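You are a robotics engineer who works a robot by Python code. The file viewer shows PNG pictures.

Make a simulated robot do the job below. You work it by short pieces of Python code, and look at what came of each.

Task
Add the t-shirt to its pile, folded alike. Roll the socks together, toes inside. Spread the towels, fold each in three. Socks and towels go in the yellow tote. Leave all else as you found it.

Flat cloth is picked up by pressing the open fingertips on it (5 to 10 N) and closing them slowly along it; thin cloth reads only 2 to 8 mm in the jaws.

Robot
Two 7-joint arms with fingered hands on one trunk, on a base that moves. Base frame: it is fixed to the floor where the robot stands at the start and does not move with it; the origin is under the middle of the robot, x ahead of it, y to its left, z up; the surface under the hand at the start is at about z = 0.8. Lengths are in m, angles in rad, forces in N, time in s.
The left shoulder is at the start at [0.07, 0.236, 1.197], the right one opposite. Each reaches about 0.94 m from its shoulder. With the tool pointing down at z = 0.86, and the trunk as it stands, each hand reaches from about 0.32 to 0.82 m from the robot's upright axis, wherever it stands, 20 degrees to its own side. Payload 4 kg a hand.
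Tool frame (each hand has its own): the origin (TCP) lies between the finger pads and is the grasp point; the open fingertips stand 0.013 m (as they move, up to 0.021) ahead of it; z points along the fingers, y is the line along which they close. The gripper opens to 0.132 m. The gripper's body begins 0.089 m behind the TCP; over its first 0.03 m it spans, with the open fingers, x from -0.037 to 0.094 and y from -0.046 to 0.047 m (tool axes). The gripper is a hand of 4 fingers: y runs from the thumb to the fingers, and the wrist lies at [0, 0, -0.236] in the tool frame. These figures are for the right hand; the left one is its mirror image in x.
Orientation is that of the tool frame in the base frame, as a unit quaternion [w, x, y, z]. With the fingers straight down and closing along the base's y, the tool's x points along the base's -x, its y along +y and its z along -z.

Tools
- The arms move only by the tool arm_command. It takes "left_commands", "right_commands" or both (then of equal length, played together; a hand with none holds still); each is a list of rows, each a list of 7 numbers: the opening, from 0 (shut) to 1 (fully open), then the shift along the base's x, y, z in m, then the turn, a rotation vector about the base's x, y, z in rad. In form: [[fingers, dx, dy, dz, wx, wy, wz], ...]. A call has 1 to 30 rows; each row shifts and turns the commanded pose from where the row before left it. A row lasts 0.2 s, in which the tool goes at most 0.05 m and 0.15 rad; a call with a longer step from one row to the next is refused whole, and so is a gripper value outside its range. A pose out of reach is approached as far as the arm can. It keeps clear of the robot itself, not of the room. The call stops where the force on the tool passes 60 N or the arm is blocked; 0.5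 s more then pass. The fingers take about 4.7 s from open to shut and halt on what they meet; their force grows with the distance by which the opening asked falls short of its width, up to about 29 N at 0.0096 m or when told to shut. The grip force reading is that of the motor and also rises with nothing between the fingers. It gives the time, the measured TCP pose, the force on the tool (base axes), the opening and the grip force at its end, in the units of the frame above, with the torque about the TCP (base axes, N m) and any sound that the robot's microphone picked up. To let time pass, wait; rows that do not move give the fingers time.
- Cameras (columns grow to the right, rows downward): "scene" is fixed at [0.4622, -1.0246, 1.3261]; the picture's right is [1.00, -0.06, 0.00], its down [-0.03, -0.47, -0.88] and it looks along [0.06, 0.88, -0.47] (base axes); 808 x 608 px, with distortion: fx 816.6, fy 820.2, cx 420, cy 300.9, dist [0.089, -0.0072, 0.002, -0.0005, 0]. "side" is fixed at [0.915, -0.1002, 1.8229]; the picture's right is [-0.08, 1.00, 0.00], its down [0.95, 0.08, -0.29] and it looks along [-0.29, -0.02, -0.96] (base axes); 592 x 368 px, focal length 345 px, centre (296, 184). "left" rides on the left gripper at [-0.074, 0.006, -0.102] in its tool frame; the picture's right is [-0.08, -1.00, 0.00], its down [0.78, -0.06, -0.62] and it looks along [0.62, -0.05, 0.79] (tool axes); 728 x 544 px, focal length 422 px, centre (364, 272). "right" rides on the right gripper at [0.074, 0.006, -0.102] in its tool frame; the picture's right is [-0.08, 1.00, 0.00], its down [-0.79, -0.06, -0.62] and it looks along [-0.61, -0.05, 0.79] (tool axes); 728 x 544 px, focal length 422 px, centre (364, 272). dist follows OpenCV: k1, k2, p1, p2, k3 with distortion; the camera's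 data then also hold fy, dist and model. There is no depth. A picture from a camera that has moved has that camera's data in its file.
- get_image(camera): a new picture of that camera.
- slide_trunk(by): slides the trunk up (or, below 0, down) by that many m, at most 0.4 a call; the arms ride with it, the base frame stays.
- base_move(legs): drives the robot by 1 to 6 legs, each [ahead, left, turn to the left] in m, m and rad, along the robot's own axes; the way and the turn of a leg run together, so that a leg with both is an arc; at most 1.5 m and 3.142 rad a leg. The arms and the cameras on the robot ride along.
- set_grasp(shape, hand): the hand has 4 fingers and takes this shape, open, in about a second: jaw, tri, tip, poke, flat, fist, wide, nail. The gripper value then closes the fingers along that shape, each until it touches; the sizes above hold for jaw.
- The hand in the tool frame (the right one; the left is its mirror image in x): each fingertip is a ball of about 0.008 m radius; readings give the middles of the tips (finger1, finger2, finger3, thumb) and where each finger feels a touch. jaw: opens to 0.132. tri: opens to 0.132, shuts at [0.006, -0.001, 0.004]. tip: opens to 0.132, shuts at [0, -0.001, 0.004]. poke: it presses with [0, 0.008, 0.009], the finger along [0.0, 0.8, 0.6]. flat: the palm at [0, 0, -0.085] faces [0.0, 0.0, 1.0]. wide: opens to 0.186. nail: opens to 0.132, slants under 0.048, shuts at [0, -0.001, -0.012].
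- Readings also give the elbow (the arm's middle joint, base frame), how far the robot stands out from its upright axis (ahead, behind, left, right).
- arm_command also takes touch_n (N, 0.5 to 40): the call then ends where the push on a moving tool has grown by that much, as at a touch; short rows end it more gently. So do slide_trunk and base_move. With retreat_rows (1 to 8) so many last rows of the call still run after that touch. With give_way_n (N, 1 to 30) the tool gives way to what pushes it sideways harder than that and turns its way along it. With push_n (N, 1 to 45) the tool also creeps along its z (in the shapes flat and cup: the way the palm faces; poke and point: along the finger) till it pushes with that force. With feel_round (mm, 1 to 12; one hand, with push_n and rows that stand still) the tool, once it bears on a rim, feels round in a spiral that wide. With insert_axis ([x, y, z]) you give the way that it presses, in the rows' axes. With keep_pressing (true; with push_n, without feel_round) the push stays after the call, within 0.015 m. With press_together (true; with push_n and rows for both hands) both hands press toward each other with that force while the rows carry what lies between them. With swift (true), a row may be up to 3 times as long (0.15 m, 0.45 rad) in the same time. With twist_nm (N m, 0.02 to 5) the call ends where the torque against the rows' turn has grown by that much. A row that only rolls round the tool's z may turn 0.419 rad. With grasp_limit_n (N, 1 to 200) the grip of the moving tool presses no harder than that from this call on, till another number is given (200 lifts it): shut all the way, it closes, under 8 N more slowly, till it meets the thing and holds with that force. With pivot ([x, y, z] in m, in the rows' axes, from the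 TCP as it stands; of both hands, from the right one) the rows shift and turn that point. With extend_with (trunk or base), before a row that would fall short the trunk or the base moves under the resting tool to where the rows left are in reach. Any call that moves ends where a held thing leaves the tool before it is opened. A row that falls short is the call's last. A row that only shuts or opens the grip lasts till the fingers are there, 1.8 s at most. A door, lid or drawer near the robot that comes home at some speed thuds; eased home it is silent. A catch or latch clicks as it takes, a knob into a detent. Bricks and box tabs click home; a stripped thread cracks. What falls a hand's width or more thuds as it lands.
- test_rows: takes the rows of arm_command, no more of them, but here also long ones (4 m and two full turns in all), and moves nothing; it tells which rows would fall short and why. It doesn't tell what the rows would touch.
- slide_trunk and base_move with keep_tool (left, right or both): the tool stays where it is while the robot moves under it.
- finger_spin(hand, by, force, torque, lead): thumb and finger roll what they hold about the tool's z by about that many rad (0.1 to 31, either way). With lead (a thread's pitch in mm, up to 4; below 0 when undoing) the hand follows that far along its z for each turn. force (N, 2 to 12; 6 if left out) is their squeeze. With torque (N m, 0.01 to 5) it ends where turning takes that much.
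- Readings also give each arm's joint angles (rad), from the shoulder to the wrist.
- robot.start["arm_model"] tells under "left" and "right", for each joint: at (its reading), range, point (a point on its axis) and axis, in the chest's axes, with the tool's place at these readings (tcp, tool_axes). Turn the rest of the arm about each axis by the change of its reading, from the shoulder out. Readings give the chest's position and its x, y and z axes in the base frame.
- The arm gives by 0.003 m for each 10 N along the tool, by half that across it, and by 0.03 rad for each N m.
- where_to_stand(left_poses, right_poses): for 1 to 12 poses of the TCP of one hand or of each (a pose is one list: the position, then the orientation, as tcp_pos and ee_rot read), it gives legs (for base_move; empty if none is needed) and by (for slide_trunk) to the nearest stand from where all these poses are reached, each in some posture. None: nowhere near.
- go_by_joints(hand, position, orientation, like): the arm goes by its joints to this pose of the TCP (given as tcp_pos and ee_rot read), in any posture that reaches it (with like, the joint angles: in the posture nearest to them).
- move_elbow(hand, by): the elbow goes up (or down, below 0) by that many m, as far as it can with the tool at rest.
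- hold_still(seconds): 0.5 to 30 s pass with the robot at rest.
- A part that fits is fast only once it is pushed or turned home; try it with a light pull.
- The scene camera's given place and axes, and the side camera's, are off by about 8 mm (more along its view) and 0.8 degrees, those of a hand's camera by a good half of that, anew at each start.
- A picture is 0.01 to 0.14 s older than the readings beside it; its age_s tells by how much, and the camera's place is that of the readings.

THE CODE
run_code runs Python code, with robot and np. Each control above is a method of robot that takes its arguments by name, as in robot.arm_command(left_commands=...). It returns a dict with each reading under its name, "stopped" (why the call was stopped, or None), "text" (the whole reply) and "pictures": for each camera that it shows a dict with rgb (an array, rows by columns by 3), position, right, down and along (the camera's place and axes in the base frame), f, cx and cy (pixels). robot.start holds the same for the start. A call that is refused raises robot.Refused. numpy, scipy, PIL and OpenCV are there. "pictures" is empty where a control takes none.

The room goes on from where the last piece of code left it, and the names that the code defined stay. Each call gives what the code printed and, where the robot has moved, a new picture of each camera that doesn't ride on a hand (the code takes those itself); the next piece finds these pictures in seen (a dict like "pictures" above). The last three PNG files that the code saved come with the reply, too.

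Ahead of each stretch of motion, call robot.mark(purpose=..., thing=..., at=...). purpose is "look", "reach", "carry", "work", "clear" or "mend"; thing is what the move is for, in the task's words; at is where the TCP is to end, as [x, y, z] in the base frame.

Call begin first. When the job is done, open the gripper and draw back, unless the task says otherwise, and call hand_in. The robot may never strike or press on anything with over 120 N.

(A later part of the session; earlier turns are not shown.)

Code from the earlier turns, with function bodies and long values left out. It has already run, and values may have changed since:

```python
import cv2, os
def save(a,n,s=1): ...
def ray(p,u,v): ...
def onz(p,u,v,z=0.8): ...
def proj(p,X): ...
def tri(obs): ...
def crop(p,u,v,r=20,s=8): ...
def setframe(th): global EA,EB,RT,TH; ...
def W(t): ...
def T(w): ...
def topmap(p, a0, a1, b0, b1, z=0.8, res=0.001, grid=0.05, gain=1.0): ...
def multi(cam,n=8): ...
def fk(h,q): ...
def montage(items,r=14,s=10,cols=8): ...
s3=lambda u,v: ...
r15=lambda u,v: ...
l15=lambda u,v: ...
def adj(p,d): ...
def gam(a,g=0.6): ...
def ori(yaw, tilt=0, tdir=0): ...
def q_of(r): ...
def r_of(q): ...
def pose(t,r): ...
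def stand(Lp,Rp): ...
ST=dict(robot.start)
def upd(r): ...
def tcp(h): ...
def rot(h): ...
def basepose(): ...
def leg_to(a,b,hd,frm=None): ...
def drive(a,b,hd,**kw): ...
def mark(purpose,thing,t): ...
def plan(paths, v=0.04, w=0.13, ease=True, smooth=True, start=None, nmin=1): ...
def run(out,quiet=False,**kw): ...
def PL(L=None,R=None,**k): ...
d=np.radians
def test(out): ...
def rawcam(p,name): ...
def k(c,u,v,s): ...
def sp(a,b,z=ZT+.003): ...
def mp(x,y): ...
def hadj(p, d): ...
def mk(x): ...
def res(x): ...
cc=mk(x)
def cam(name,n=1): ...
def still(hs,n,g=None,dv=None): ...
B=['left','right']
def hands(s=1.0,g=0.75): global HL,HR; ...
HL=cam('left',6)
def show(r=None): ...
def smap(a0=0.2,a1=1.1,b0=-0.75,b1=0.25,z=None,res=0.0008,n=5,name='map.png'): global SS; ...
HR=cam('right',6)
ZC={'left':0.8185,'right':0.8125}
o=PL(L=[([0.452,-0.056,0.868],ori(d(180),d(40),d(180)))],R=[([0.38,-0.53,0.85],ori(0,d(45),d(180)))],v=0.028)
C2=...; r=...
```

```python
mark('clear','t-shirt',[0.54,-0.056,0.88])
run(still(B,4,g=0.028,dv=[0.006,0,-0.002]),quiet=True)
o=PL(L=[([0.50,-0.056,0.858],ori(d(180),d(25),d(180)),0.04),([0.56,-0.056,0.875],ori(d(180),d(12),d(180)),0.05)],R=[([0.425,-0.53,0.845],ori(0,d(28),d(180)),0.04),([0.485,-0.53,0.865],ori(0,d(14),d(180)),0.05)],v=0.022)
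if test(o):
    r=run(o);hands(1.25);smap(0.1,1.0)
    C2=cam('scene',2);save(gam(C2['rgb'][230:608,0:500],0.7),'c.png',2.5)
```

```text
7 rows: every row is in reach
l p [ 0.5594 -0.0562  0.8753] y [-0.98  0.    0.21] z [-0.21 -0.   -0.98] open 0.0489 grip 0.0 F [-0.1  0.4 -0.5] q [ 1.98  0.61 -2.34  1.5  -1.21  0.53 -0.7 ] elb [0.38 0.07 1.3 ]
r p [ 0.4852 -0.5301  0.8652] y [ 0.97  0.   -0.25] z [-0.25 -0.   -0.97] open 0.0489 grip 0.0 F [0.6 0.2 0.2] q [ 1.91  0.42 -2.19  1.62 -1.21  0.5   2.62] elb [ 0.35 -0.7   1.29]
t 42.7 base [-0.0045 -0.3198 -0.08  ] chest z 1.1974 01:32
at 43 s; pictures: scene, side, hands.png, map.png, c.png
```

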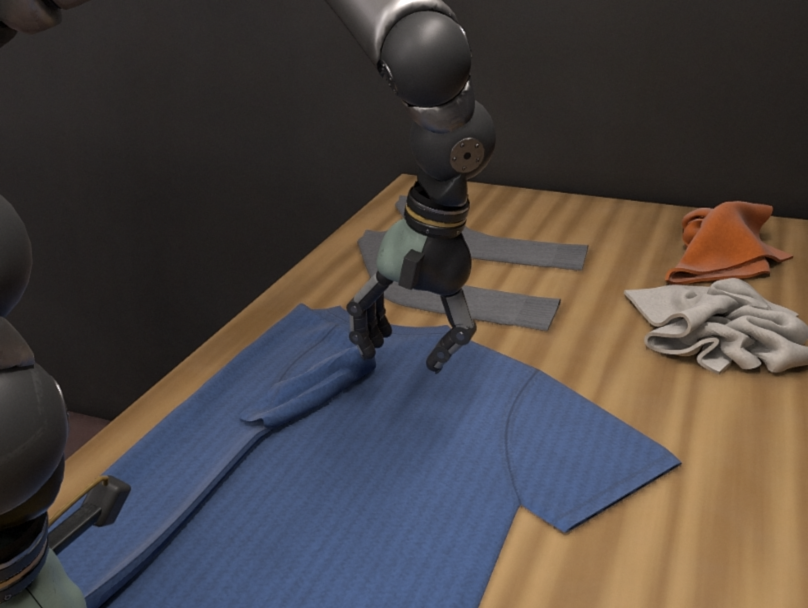

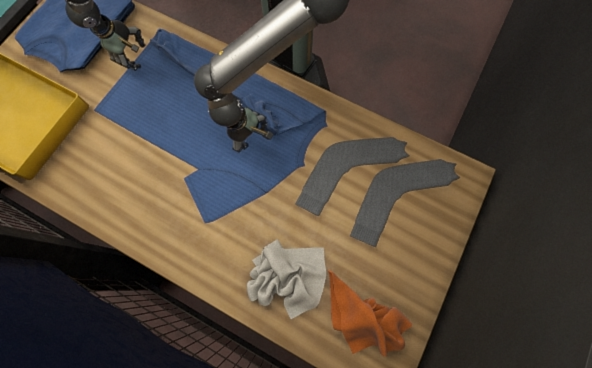

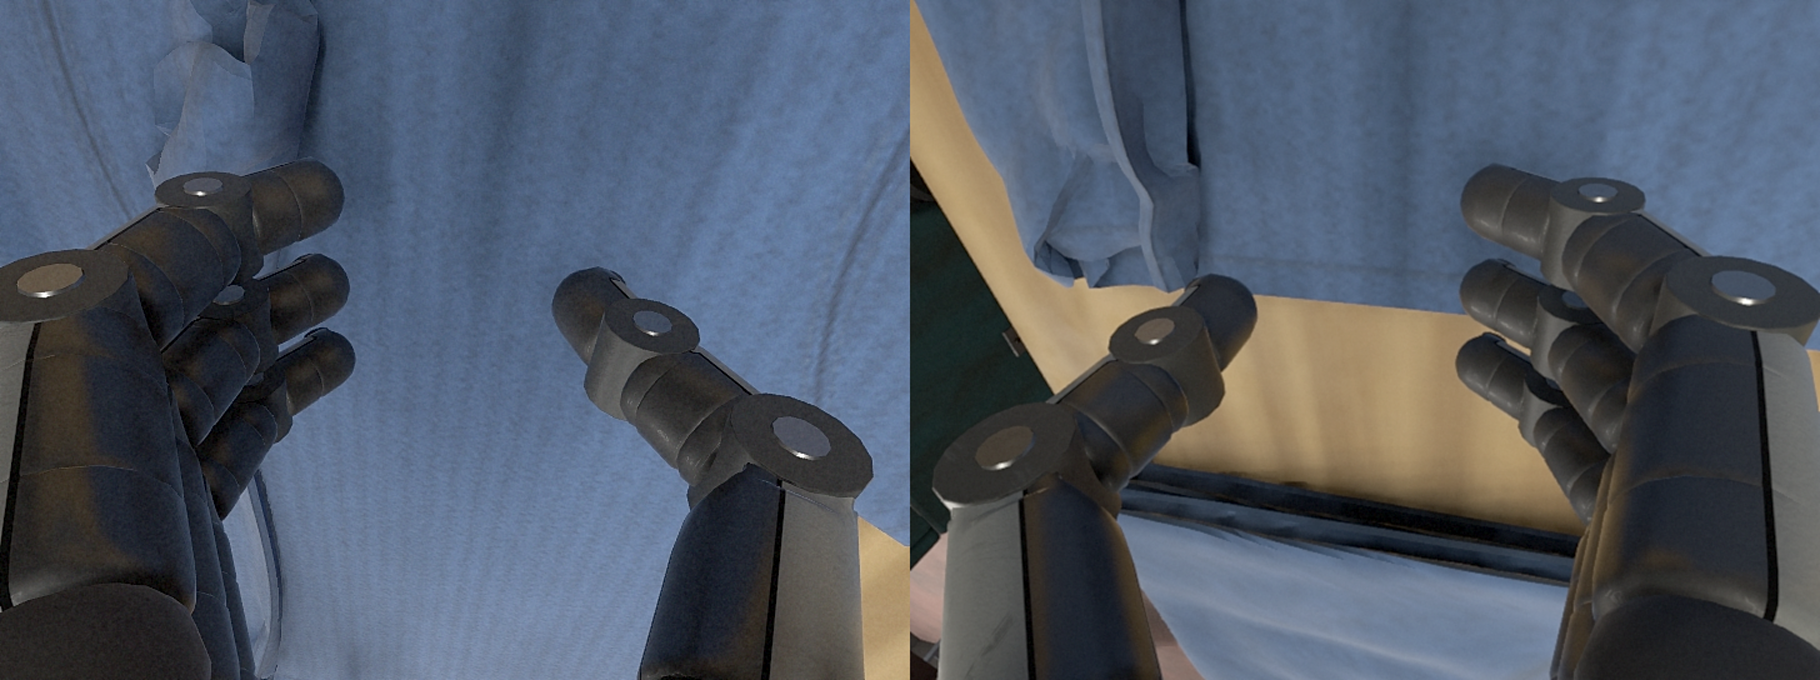

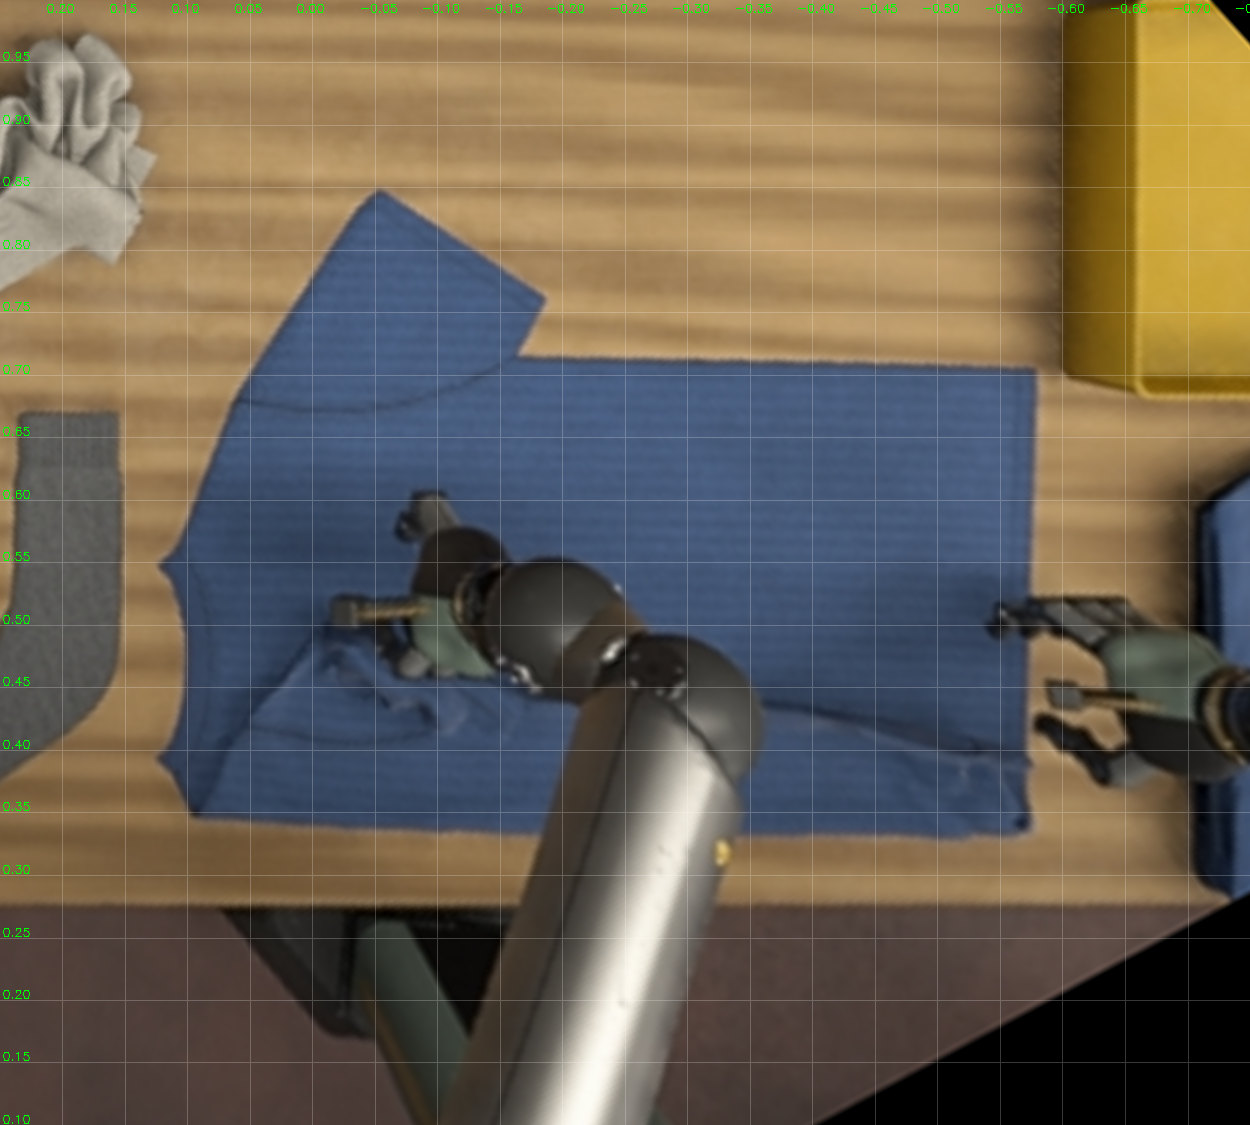

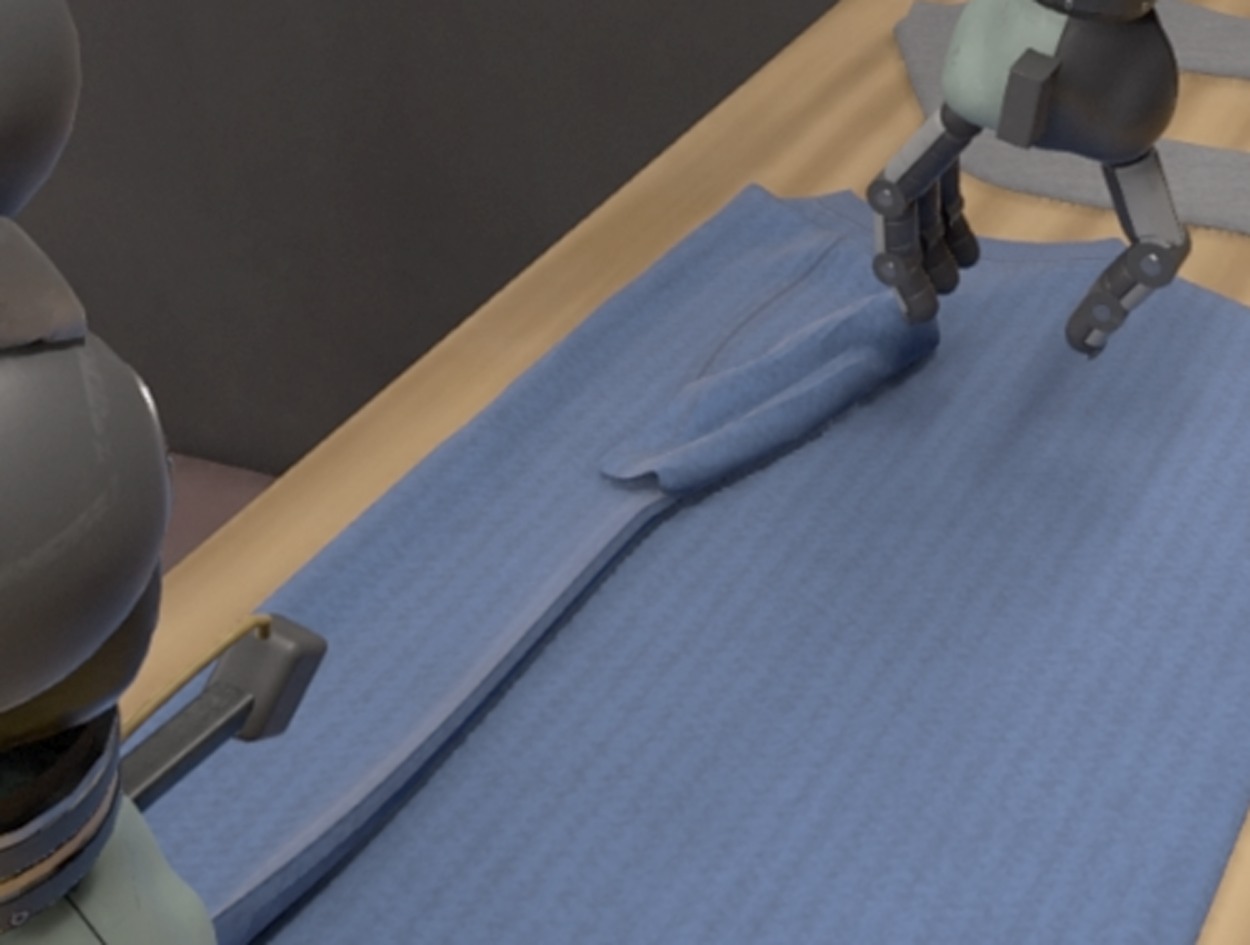

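```python
C2=cam('scene',8);SS=cam('side',10)
def enh(a):
    g=cv2.cvtColor(a,cv2.COLOR_RGB2LAB);cl=cv2.createCLAHE(3.0,(2,2));g[...,0]=cl.apply(g[...,0]);return cv2.cvtColor(g,cv2.COLOR_LAB2RGB)
def E(p): q=dict(p);q['rgb']=enh(p['rgb']);return q
def views(ps,a0,a1,b0,b1,z,res=0.0005,grid=0.02,name='map.png',g=0.75,vert=False):
    ims=[gam(topmap(p,a0,a1,b0,b1,z=z,res=res,grid=grid),g) for p in ps];save((np.vstack if vert else np.hstack)(ims),name)
views([E(SS),E(C2),E(HL)],0.3,0.56,-0.24,0.08,0.812)
```

```text
at 43 s; pictures: map.png
```

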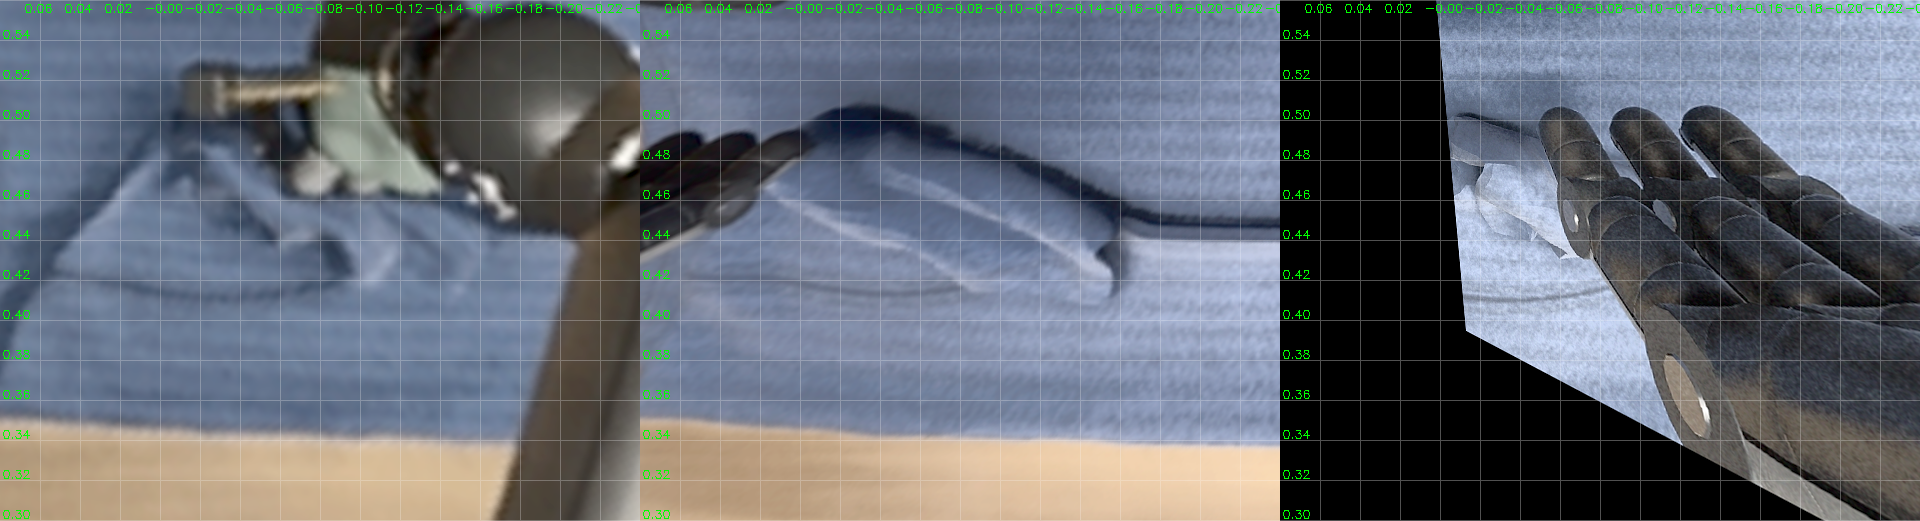

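```python
mark('mend','t-shirt',[0.61,-0.10,0.842])
o1=ori(d(168),d(20),d(-12))
o=PL(L=[([0.49,-0.058,0.885],ori(d(174),d(6),d(-12)),0.06),([0.425,-0.058,0.872],o1,0.06),([0.418,-0.058,0.842],o1,0.06)],v=0.03)
if test(o):
    run(o)
    r=run(PL(L=[([0.44,-0.063,0.840],o1),([0.61,-0.10,0.840],o1)],v=0.022));hands(1.25)
    C2=cam('scene',2);save(gam(C2['rgb'][230:608,0:500],0.7),'c.png',2.5)
```

```text
7 rows: every row is in reach
l p [ 0.418  -0.0575  0.842 ] y [-0.92  0.19 -0.34] z [ 0.34 -0.07 -0.94] open 0.0588 grip 0.0 F [-0.  -1.   0.7] q [ 1.85  1.3  -2.14  2.48 -1.11 -0.48 -0.64] elb [0.23 0.23 1.21]
r p [ 0.4849 -0.5298  0.8652] y [ 0.97  0.   -0.25] z [-0.25 -0.   -0.97] open 0.0489 grip 0.1 F [0.6 0.2 0.1] q [ 1.91  0.41 -2.19  1.62 -1.21  0.5   2.62] elb [ 0.35 -0.7   1.29]
t 44.5 base [-0.0045 -0.3198 -0.08  ] chest z 1.1975 01:34
l p [ 0.6098 -0.1     0.8402] y [-0.92  0.2  -0.34] z [ 0.33 -0.07 -0.94] open 0.0588 grip 0.0 F [-0.3 -0.7  0.5] q [ 1.76  0.87 -2.03  1.84 -1.   -0.22 -0.78] elb [0.35 0.14 1.23]
r p [ 0.4847 -0.5301  0.8653] y [ 0.97  0.   -0.25] z [-0.25 -0.   -0.97] open 0.0489 grip 0.1 F [ 0.7 -0.1 -0.1] q [ 1.91  0.42 -2.19  1.62 -1.2   0.5   2.62] elb [ 0.35 -0.7   1.29]
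t 46.9 base [-0.0045 -0.3198 -0.08  ] chest z 1.1983 01:34
at 47 s; pictures: scene, side, hands.png, c.png
```

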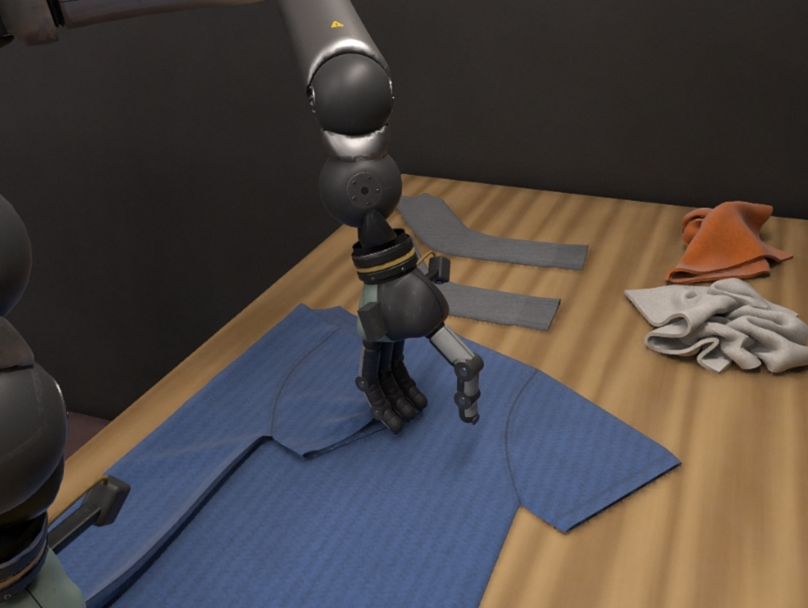

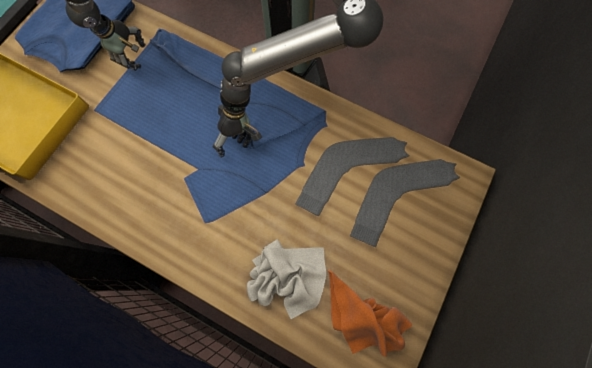

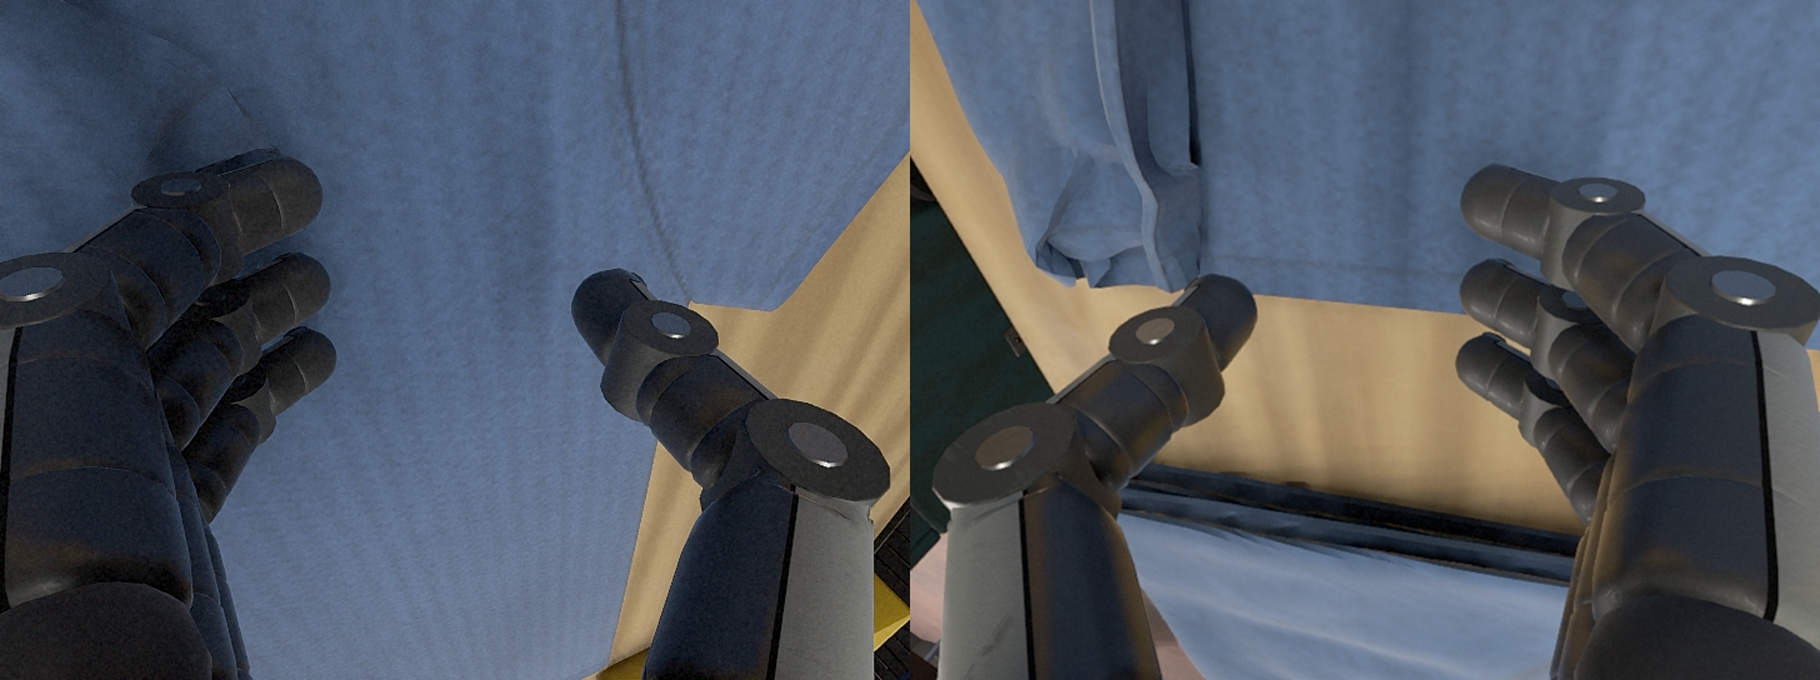

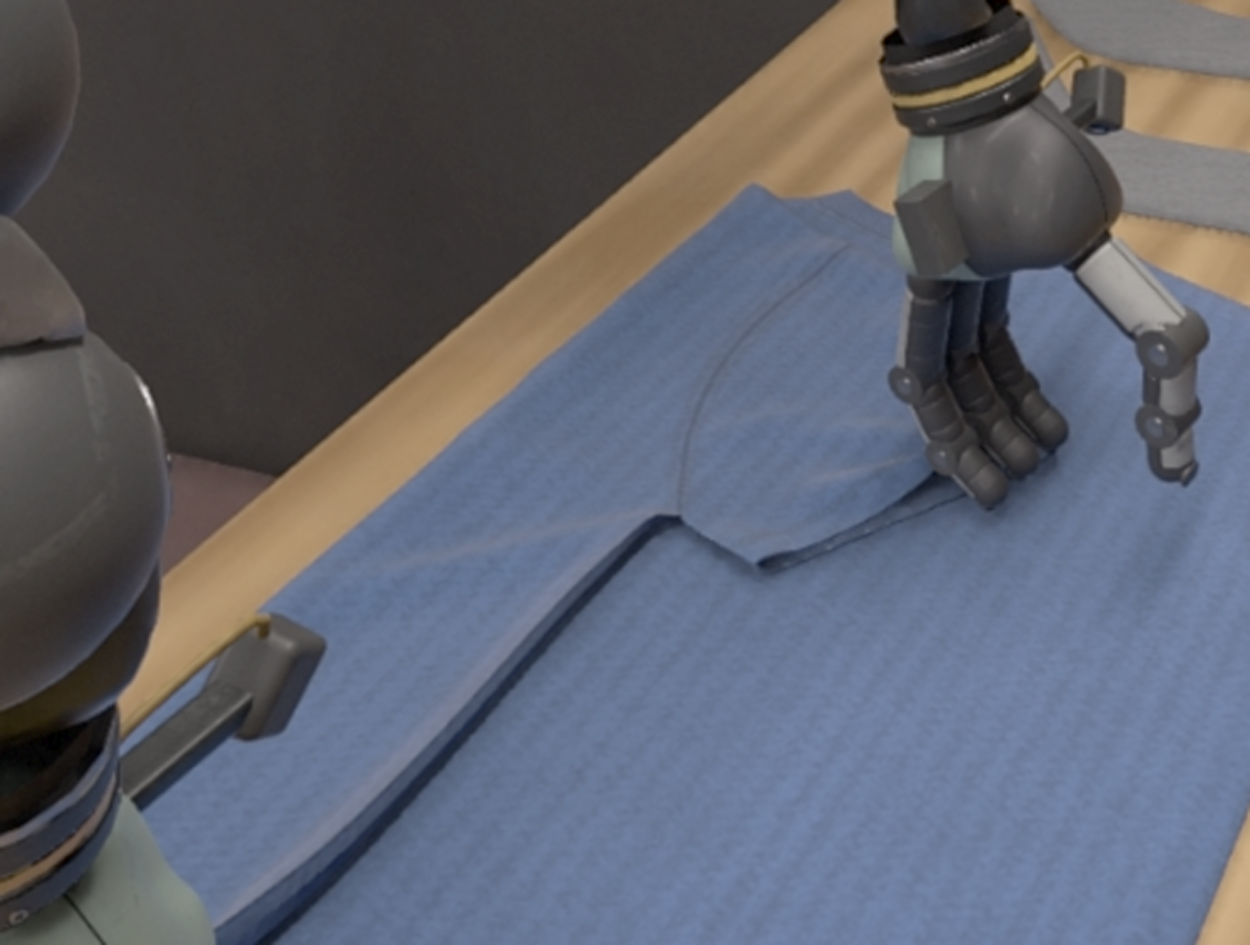

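```python
X,e=tri([(cc['S'],618/8-.5,760/8-.5),(cc['R2'],472/1.5,647/1.5)]);print('rim near-left',T(X),e);ZR=X[2]
print('rim far-left',T(onz(cc['R2'],514/1.5,797/1.5,ZR)),'near-right',T(onz(cc['R2'],3/1.5,668/1.5,ZR)))
print('far-left side',T(onz(cc['S'],45/3,523/3,ZR)))
mark('reach','t-shirt',[0.795,-0.075,0.82])
o=PL(L=[([0.66,-0.09,0.875],ori(d(176),d(8),0),0.046)],R=[([0.55,-0.53,0.89],ori(d(30)),0.042)],v=0.04)
```

```text
rim near-left [ 0.6986 -0.6011  0.8685] [array([-0.,  0.]), array([ 0., -0.])]
rim far-left [ 0.9894 -0.6005  0.8685] near-right [ 0.6979 -0.9927  0.8685]
far-left side [ 0.9919 -0.5937  0.8685]
at 47 s; pictures: none, as the robot has not moved
```

```python
yR=d(147)
o=PL(L=[([0.64,-0.09,0.875],ori(d(174),d(12),0),0.046),([0.705,-0.07,0.885],ori(d(180)),0.046)],R=[([0.53,-0.53,0.90],ori(d(65)),0.04),([0.583,-0.543,0.895],ori(yR),0.04)],v=0.04,w=0.14)
if test(o):
    run(o)
    drive(0.085,-0.326,-0.08)
    hands(1.25)
    views([HL,SS],0.68,0.9,-0.22,0.04,0.801,name='l.png');views([HR,SS],0.58,0.76,-0.64,-0.46,0.801,res=0.0003,name='r.png')
```

```text
20 rows: every row is in reach
l p [ 0.705  -0.07    0.8848] y [-1.  0. -0.] z [ 0.  0. -1.] open 0.0455 grip 0.0 F [ 0.1 -0.1  0.1] q [ 1.77  0.4  -2.13  0.86 -1.31  0.44 -1.02] elb [ 0.42 -0.01  1.25]
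r p [ 0.5832 -0.5433  0.8953] y [-0.84  0.55  0.  ] z [-0.01  0.   -1.  ] open 0.0406 grip 0.1 F [ 0.3 -0.3 -0.2] q [ 1.97  0.39 -2.22  1.48 -1.11  0.41 -0.  ] elb [ 0.35 -0.69  1.31]
t 52.0 base [-0.0045 -0.3198 -0.08  ] chest z 1.1983 01:36
l p [ 0.7947 -0.0769  0.8847] y [-1.  0. -0.] z [ 0.  0. -1.] open 0.0455 grip 0.0 F [-0.3  0.2  0. ] q [ 1.77  0.4  -2.13  0.86 -1.31  0.44 -1.02] elb [ 0.51 -0.01  1.25]
r p [ 0.673  -0.5497  0.8955] y [-0.84  0.55  0.  ] z [-0.01  0.   -1.  ] open 0.0406 grip 0.0 F [ 0.3 -0.2 -0.1] q [ 1.97  0.39 -2.22  1.48 -1.11  0.41 -0.  ] elb [ 0.44 -0.7   1.31]
t 53.9 base [ 0.0877 -0.3249 -0.073 ] chest z 1.1982 01:36
at 54 s; pictures: scene, side, hands.png, l.png, r.png
```

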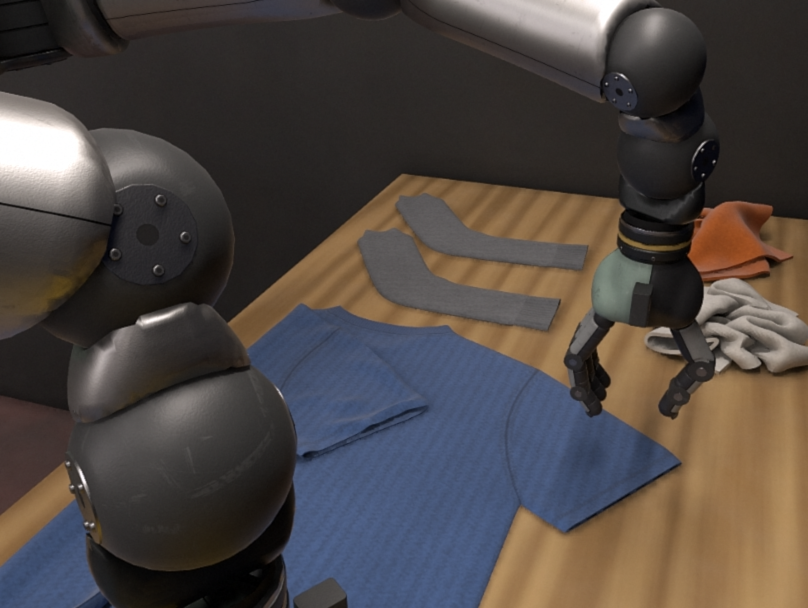

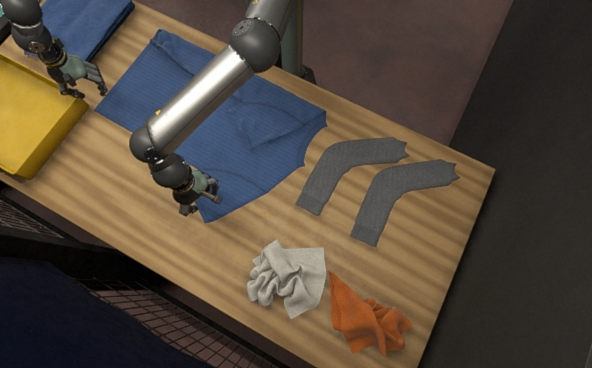

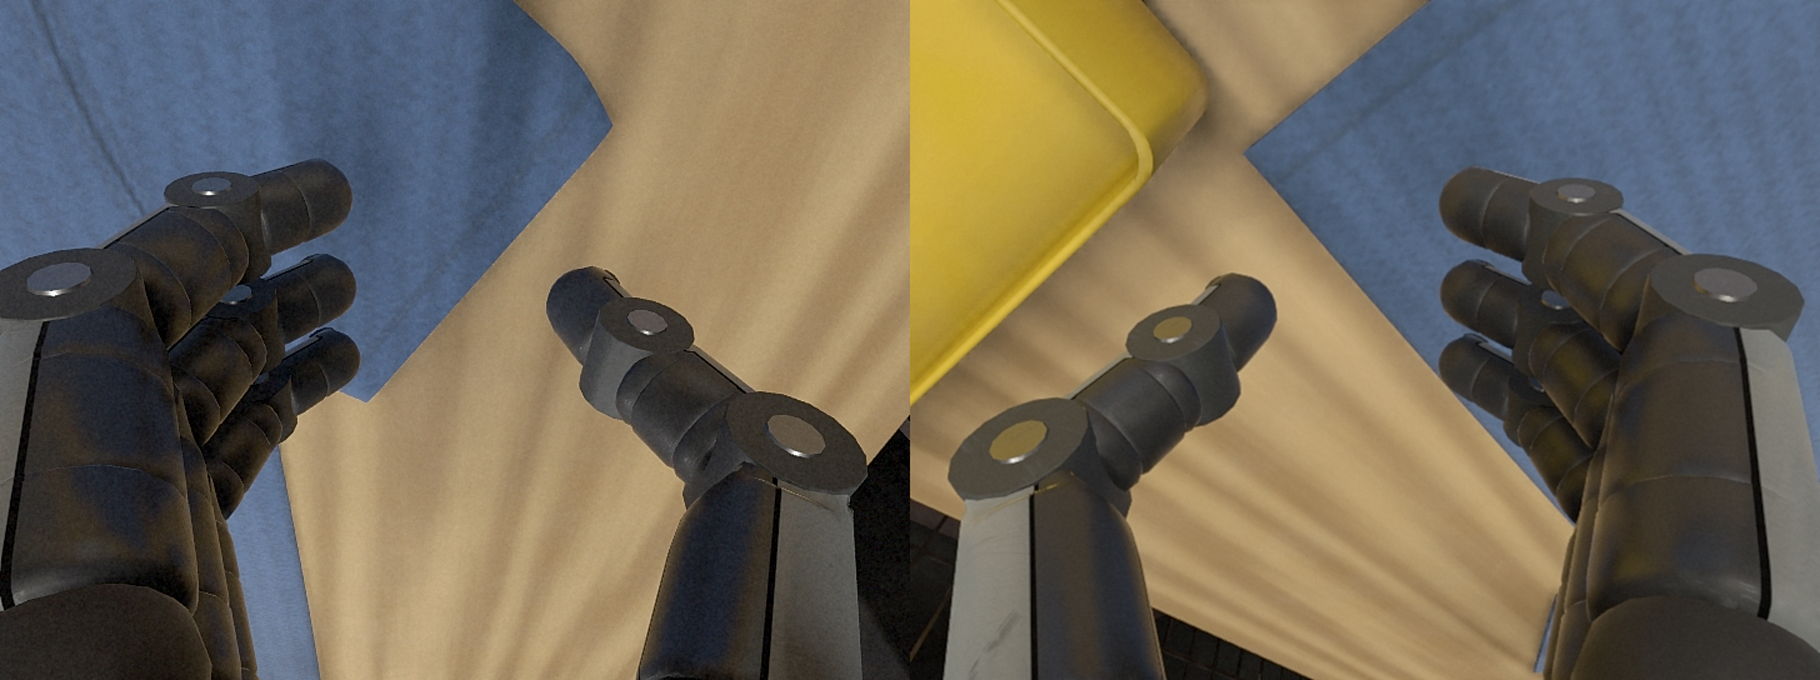

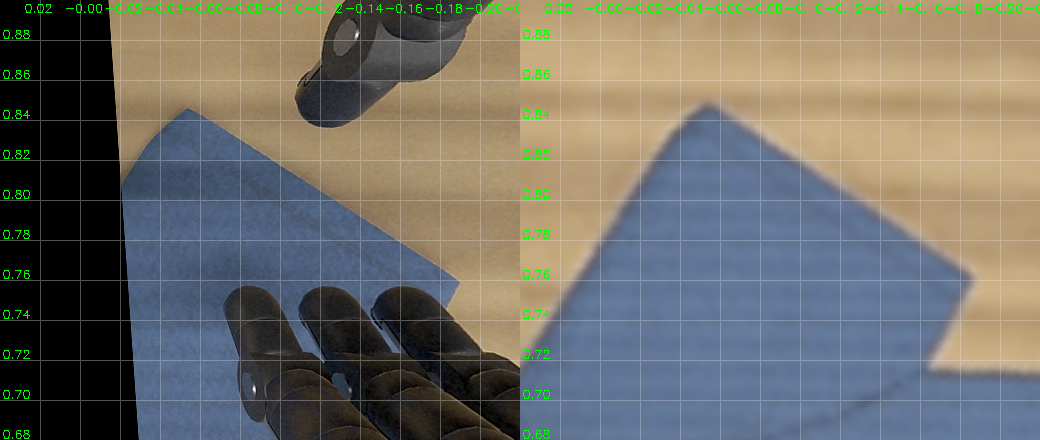

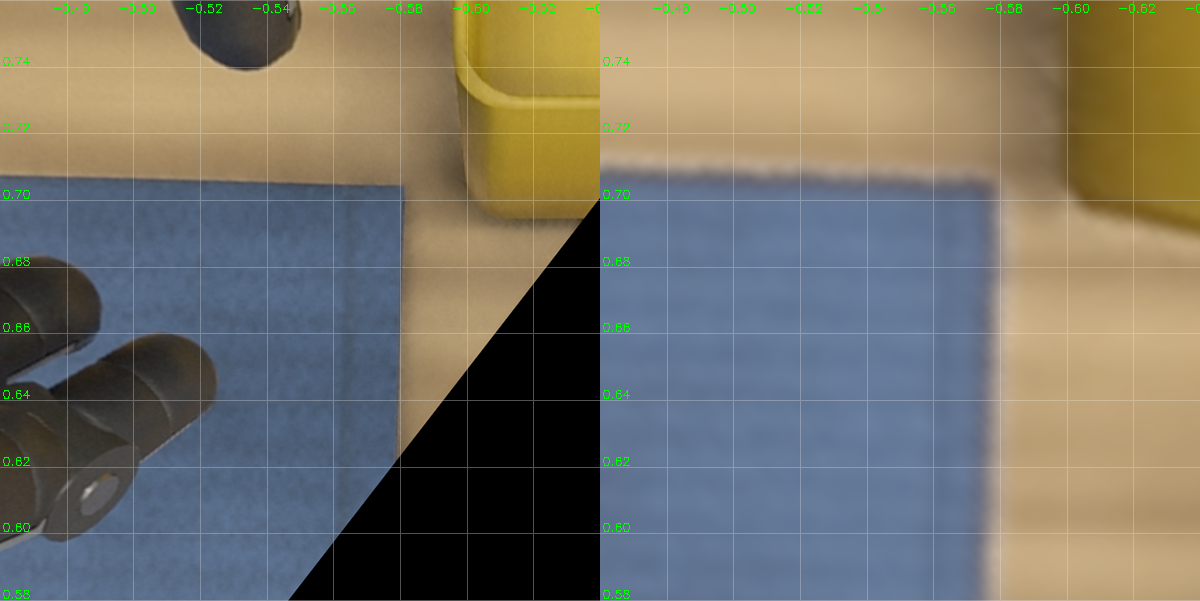

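```python
def pinch(tg,push=6,limit=10,inner=None,n=8,dz=0.003,pre=4):
    # tg: {hand:(a,b,z_contact,Rot)}; inner: {hand:+1 fingers stay put, -1 thumb stays put, 0 even}
    run(plan({h:[([t[0],t[1],t[2]+dz],t[3])] for h,t in tg.items()},v=0.03),quiet=True)
    hs=list(tg)
    run(still(hs,pre),push_n=push)
    dv={}
    for h in hs:
        y=RT.T@tg[h][3].as_matrix()[:,1];y[2]=0;y/=np.linalg.norm(y)
        dv[h]=y*(inner or {}).get(h,0)*max(0,ST[h+'_opening']-0.008)/2
    r=run(still(hs,n,g=0,dv=dv),push_n=push,grasp_limit_n=limit)
    for h in hs: print(ST[h+'_fingertips'])
    return r
r=pinch({'left':(0.793,-0.072,ZC['left'],ori(d(180))),'right':(0.672,-0.552,ZC['right'],ori(yR))},inner={'left':1,'right':1})
hands(1.25)
```

```text
l p [ 0.7935 -0.0719  0.8179] y [-1.  0. -0.] z [ 0.  0. -1.] open 0.0455 grip 0.0 F [-0.2 -0.3  5.3] q [ 1.65  0.39 -2.13  0.81 -1.21  0.41 -1.01] elb [ 0.51 -0.02  1.21]
r p [ 0.6721 -0.5524  0.8115] y [-0.84  0.55  0.  ] z [ 0.    0.01 -1.  ] open 0.0408 grip 0.2 F [-0.7  0.   6.9] q [ 1.78  0.39 -2.2   1.41 -1.05  0.28 -0.04] elb [ 0.45 -0.7   1.25]
t 56.1 base [ 0.0876 -0.3249 -0.073 ] chest z 1.1979 01:36
l p [ 0.7746 -0.0718  0.8154] y [-1.  0. -0.] z [ 0.  0. -1.] open 0.0148 grip 9.7 F [-1.1  0.7  3.9] q [ 1.66  0.47 -2.09  0.97 -1.21  0.33 -0.95] elb [0.51 0.01 1.21]
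r p [ 0.6584 -0.5429  0.8094] y [-0.84  0.55  0.  ] z [ 0.    0.01 -1.  ] open 0.0151 grip 9.9 F [-0.9  0.1  4.5] q [ 1.78  0.41 -2.18  1.48 -1.05  0.24  0.  ] elb [ 0.45 -0.7   1.25]
t 58.2 base [ 0.0877 -0.3248 -0.073 ] chest z 1.1978 01:37
[[-0.0231, 0.0124, 0.0028], [-0.0002, 0.0125, 0.0026], [0.0227, 0.0127, 0.0026], [0.0005, -0.0087, 0.0]]
[[0.023, 0.0115, 0.003], [-0.0001, 0.0118, 0.003], [-0.0229, 0.0122, 0.0031], [-0.0001, -0.0083, 0.0002]]
at 59 s; pictures: scene, side, hands.png
```

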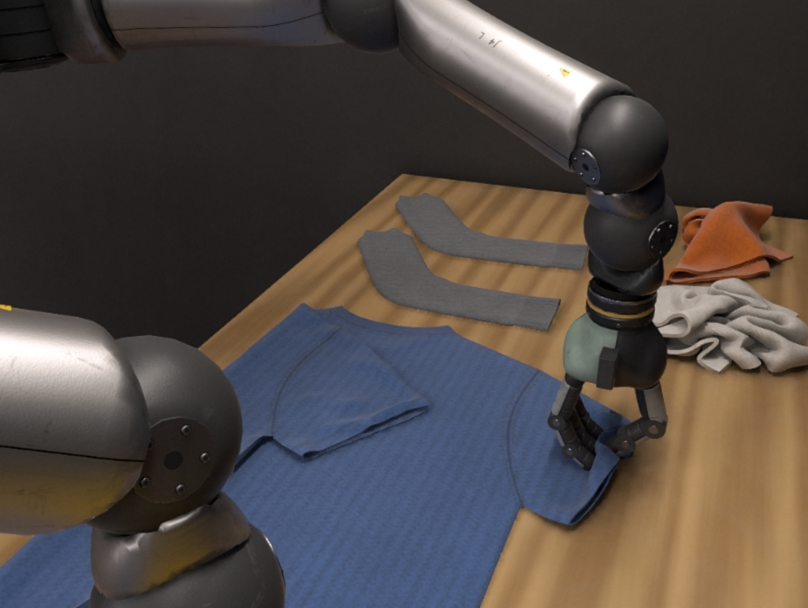

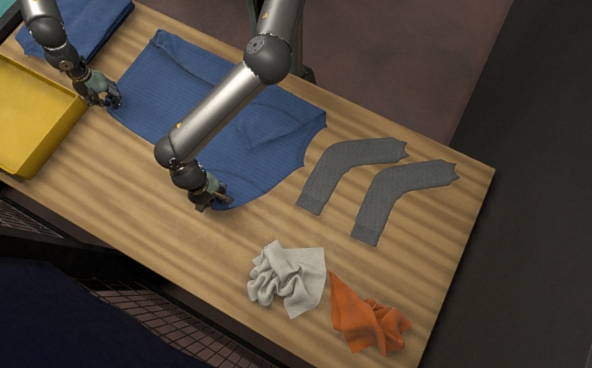

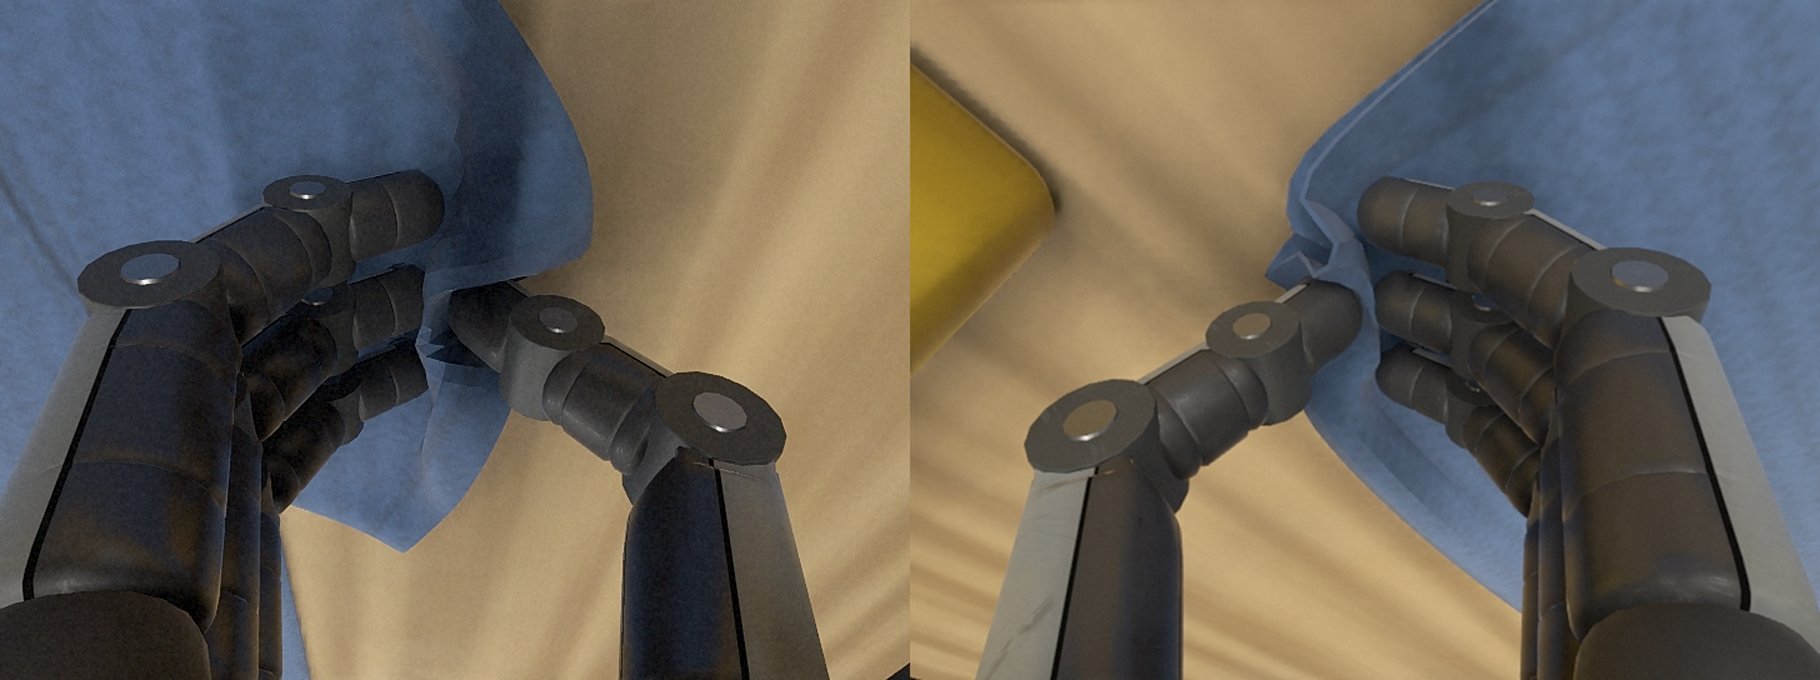

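```python
mark('work','t-shirt',[0.485,-0.07,0.848])
o=PL(L=[([0.725,-0.070,0.893],ori(d(180))),([0.628,-0.068,0.952],),([0.542,-0.068,0.912],),([0.487,-0.068,0.852],ori(d(180),d(8),0))],
     R=[([0.648,-0.543,0.843],ori(d(125))),([0.620,-0.545,0.868],ori(d(92))),([0.592,-0.545,0.857],ori(d(60))),([0.580,-0.545,0.836],ori(d(38)))],v=0.028)
if test(o):
    r=run(o);hands(1.25);smap(0.2,0.9)
```

```text
16 rows: every row is in reach
l p [ 0.4873 -0.0675  0.8507] y [-0.99 -0.   -0.14] z [ 0.14 -0.   -0.99] open 0.0000 grip 10.2 F [ 0.1 -1.5  0.1] q [ 2.    1.11 -2.22  2.43 -1.22 -0.21 -0.25] elb [0.37 0.19 1.25]
r p [ 0.5797 -0.5448  0.8336] y [ 0.79  0.62 -0.01] z [-0.01 -0.   -1.  ] open 0.0010 grip 10.3 F [ 0.2  1.2 -0.1] q [ 1.78  0.59 -2.03  1.82 -1.2   0.09  2.02] elb [ 0.42 -0.76  1.25]
t 62.9 base [ 0.0877 -0.3248 -0.073 ] chest z 1.1978 01:38
at 63 s; pictures: scene, side, hands.png, map.png
```

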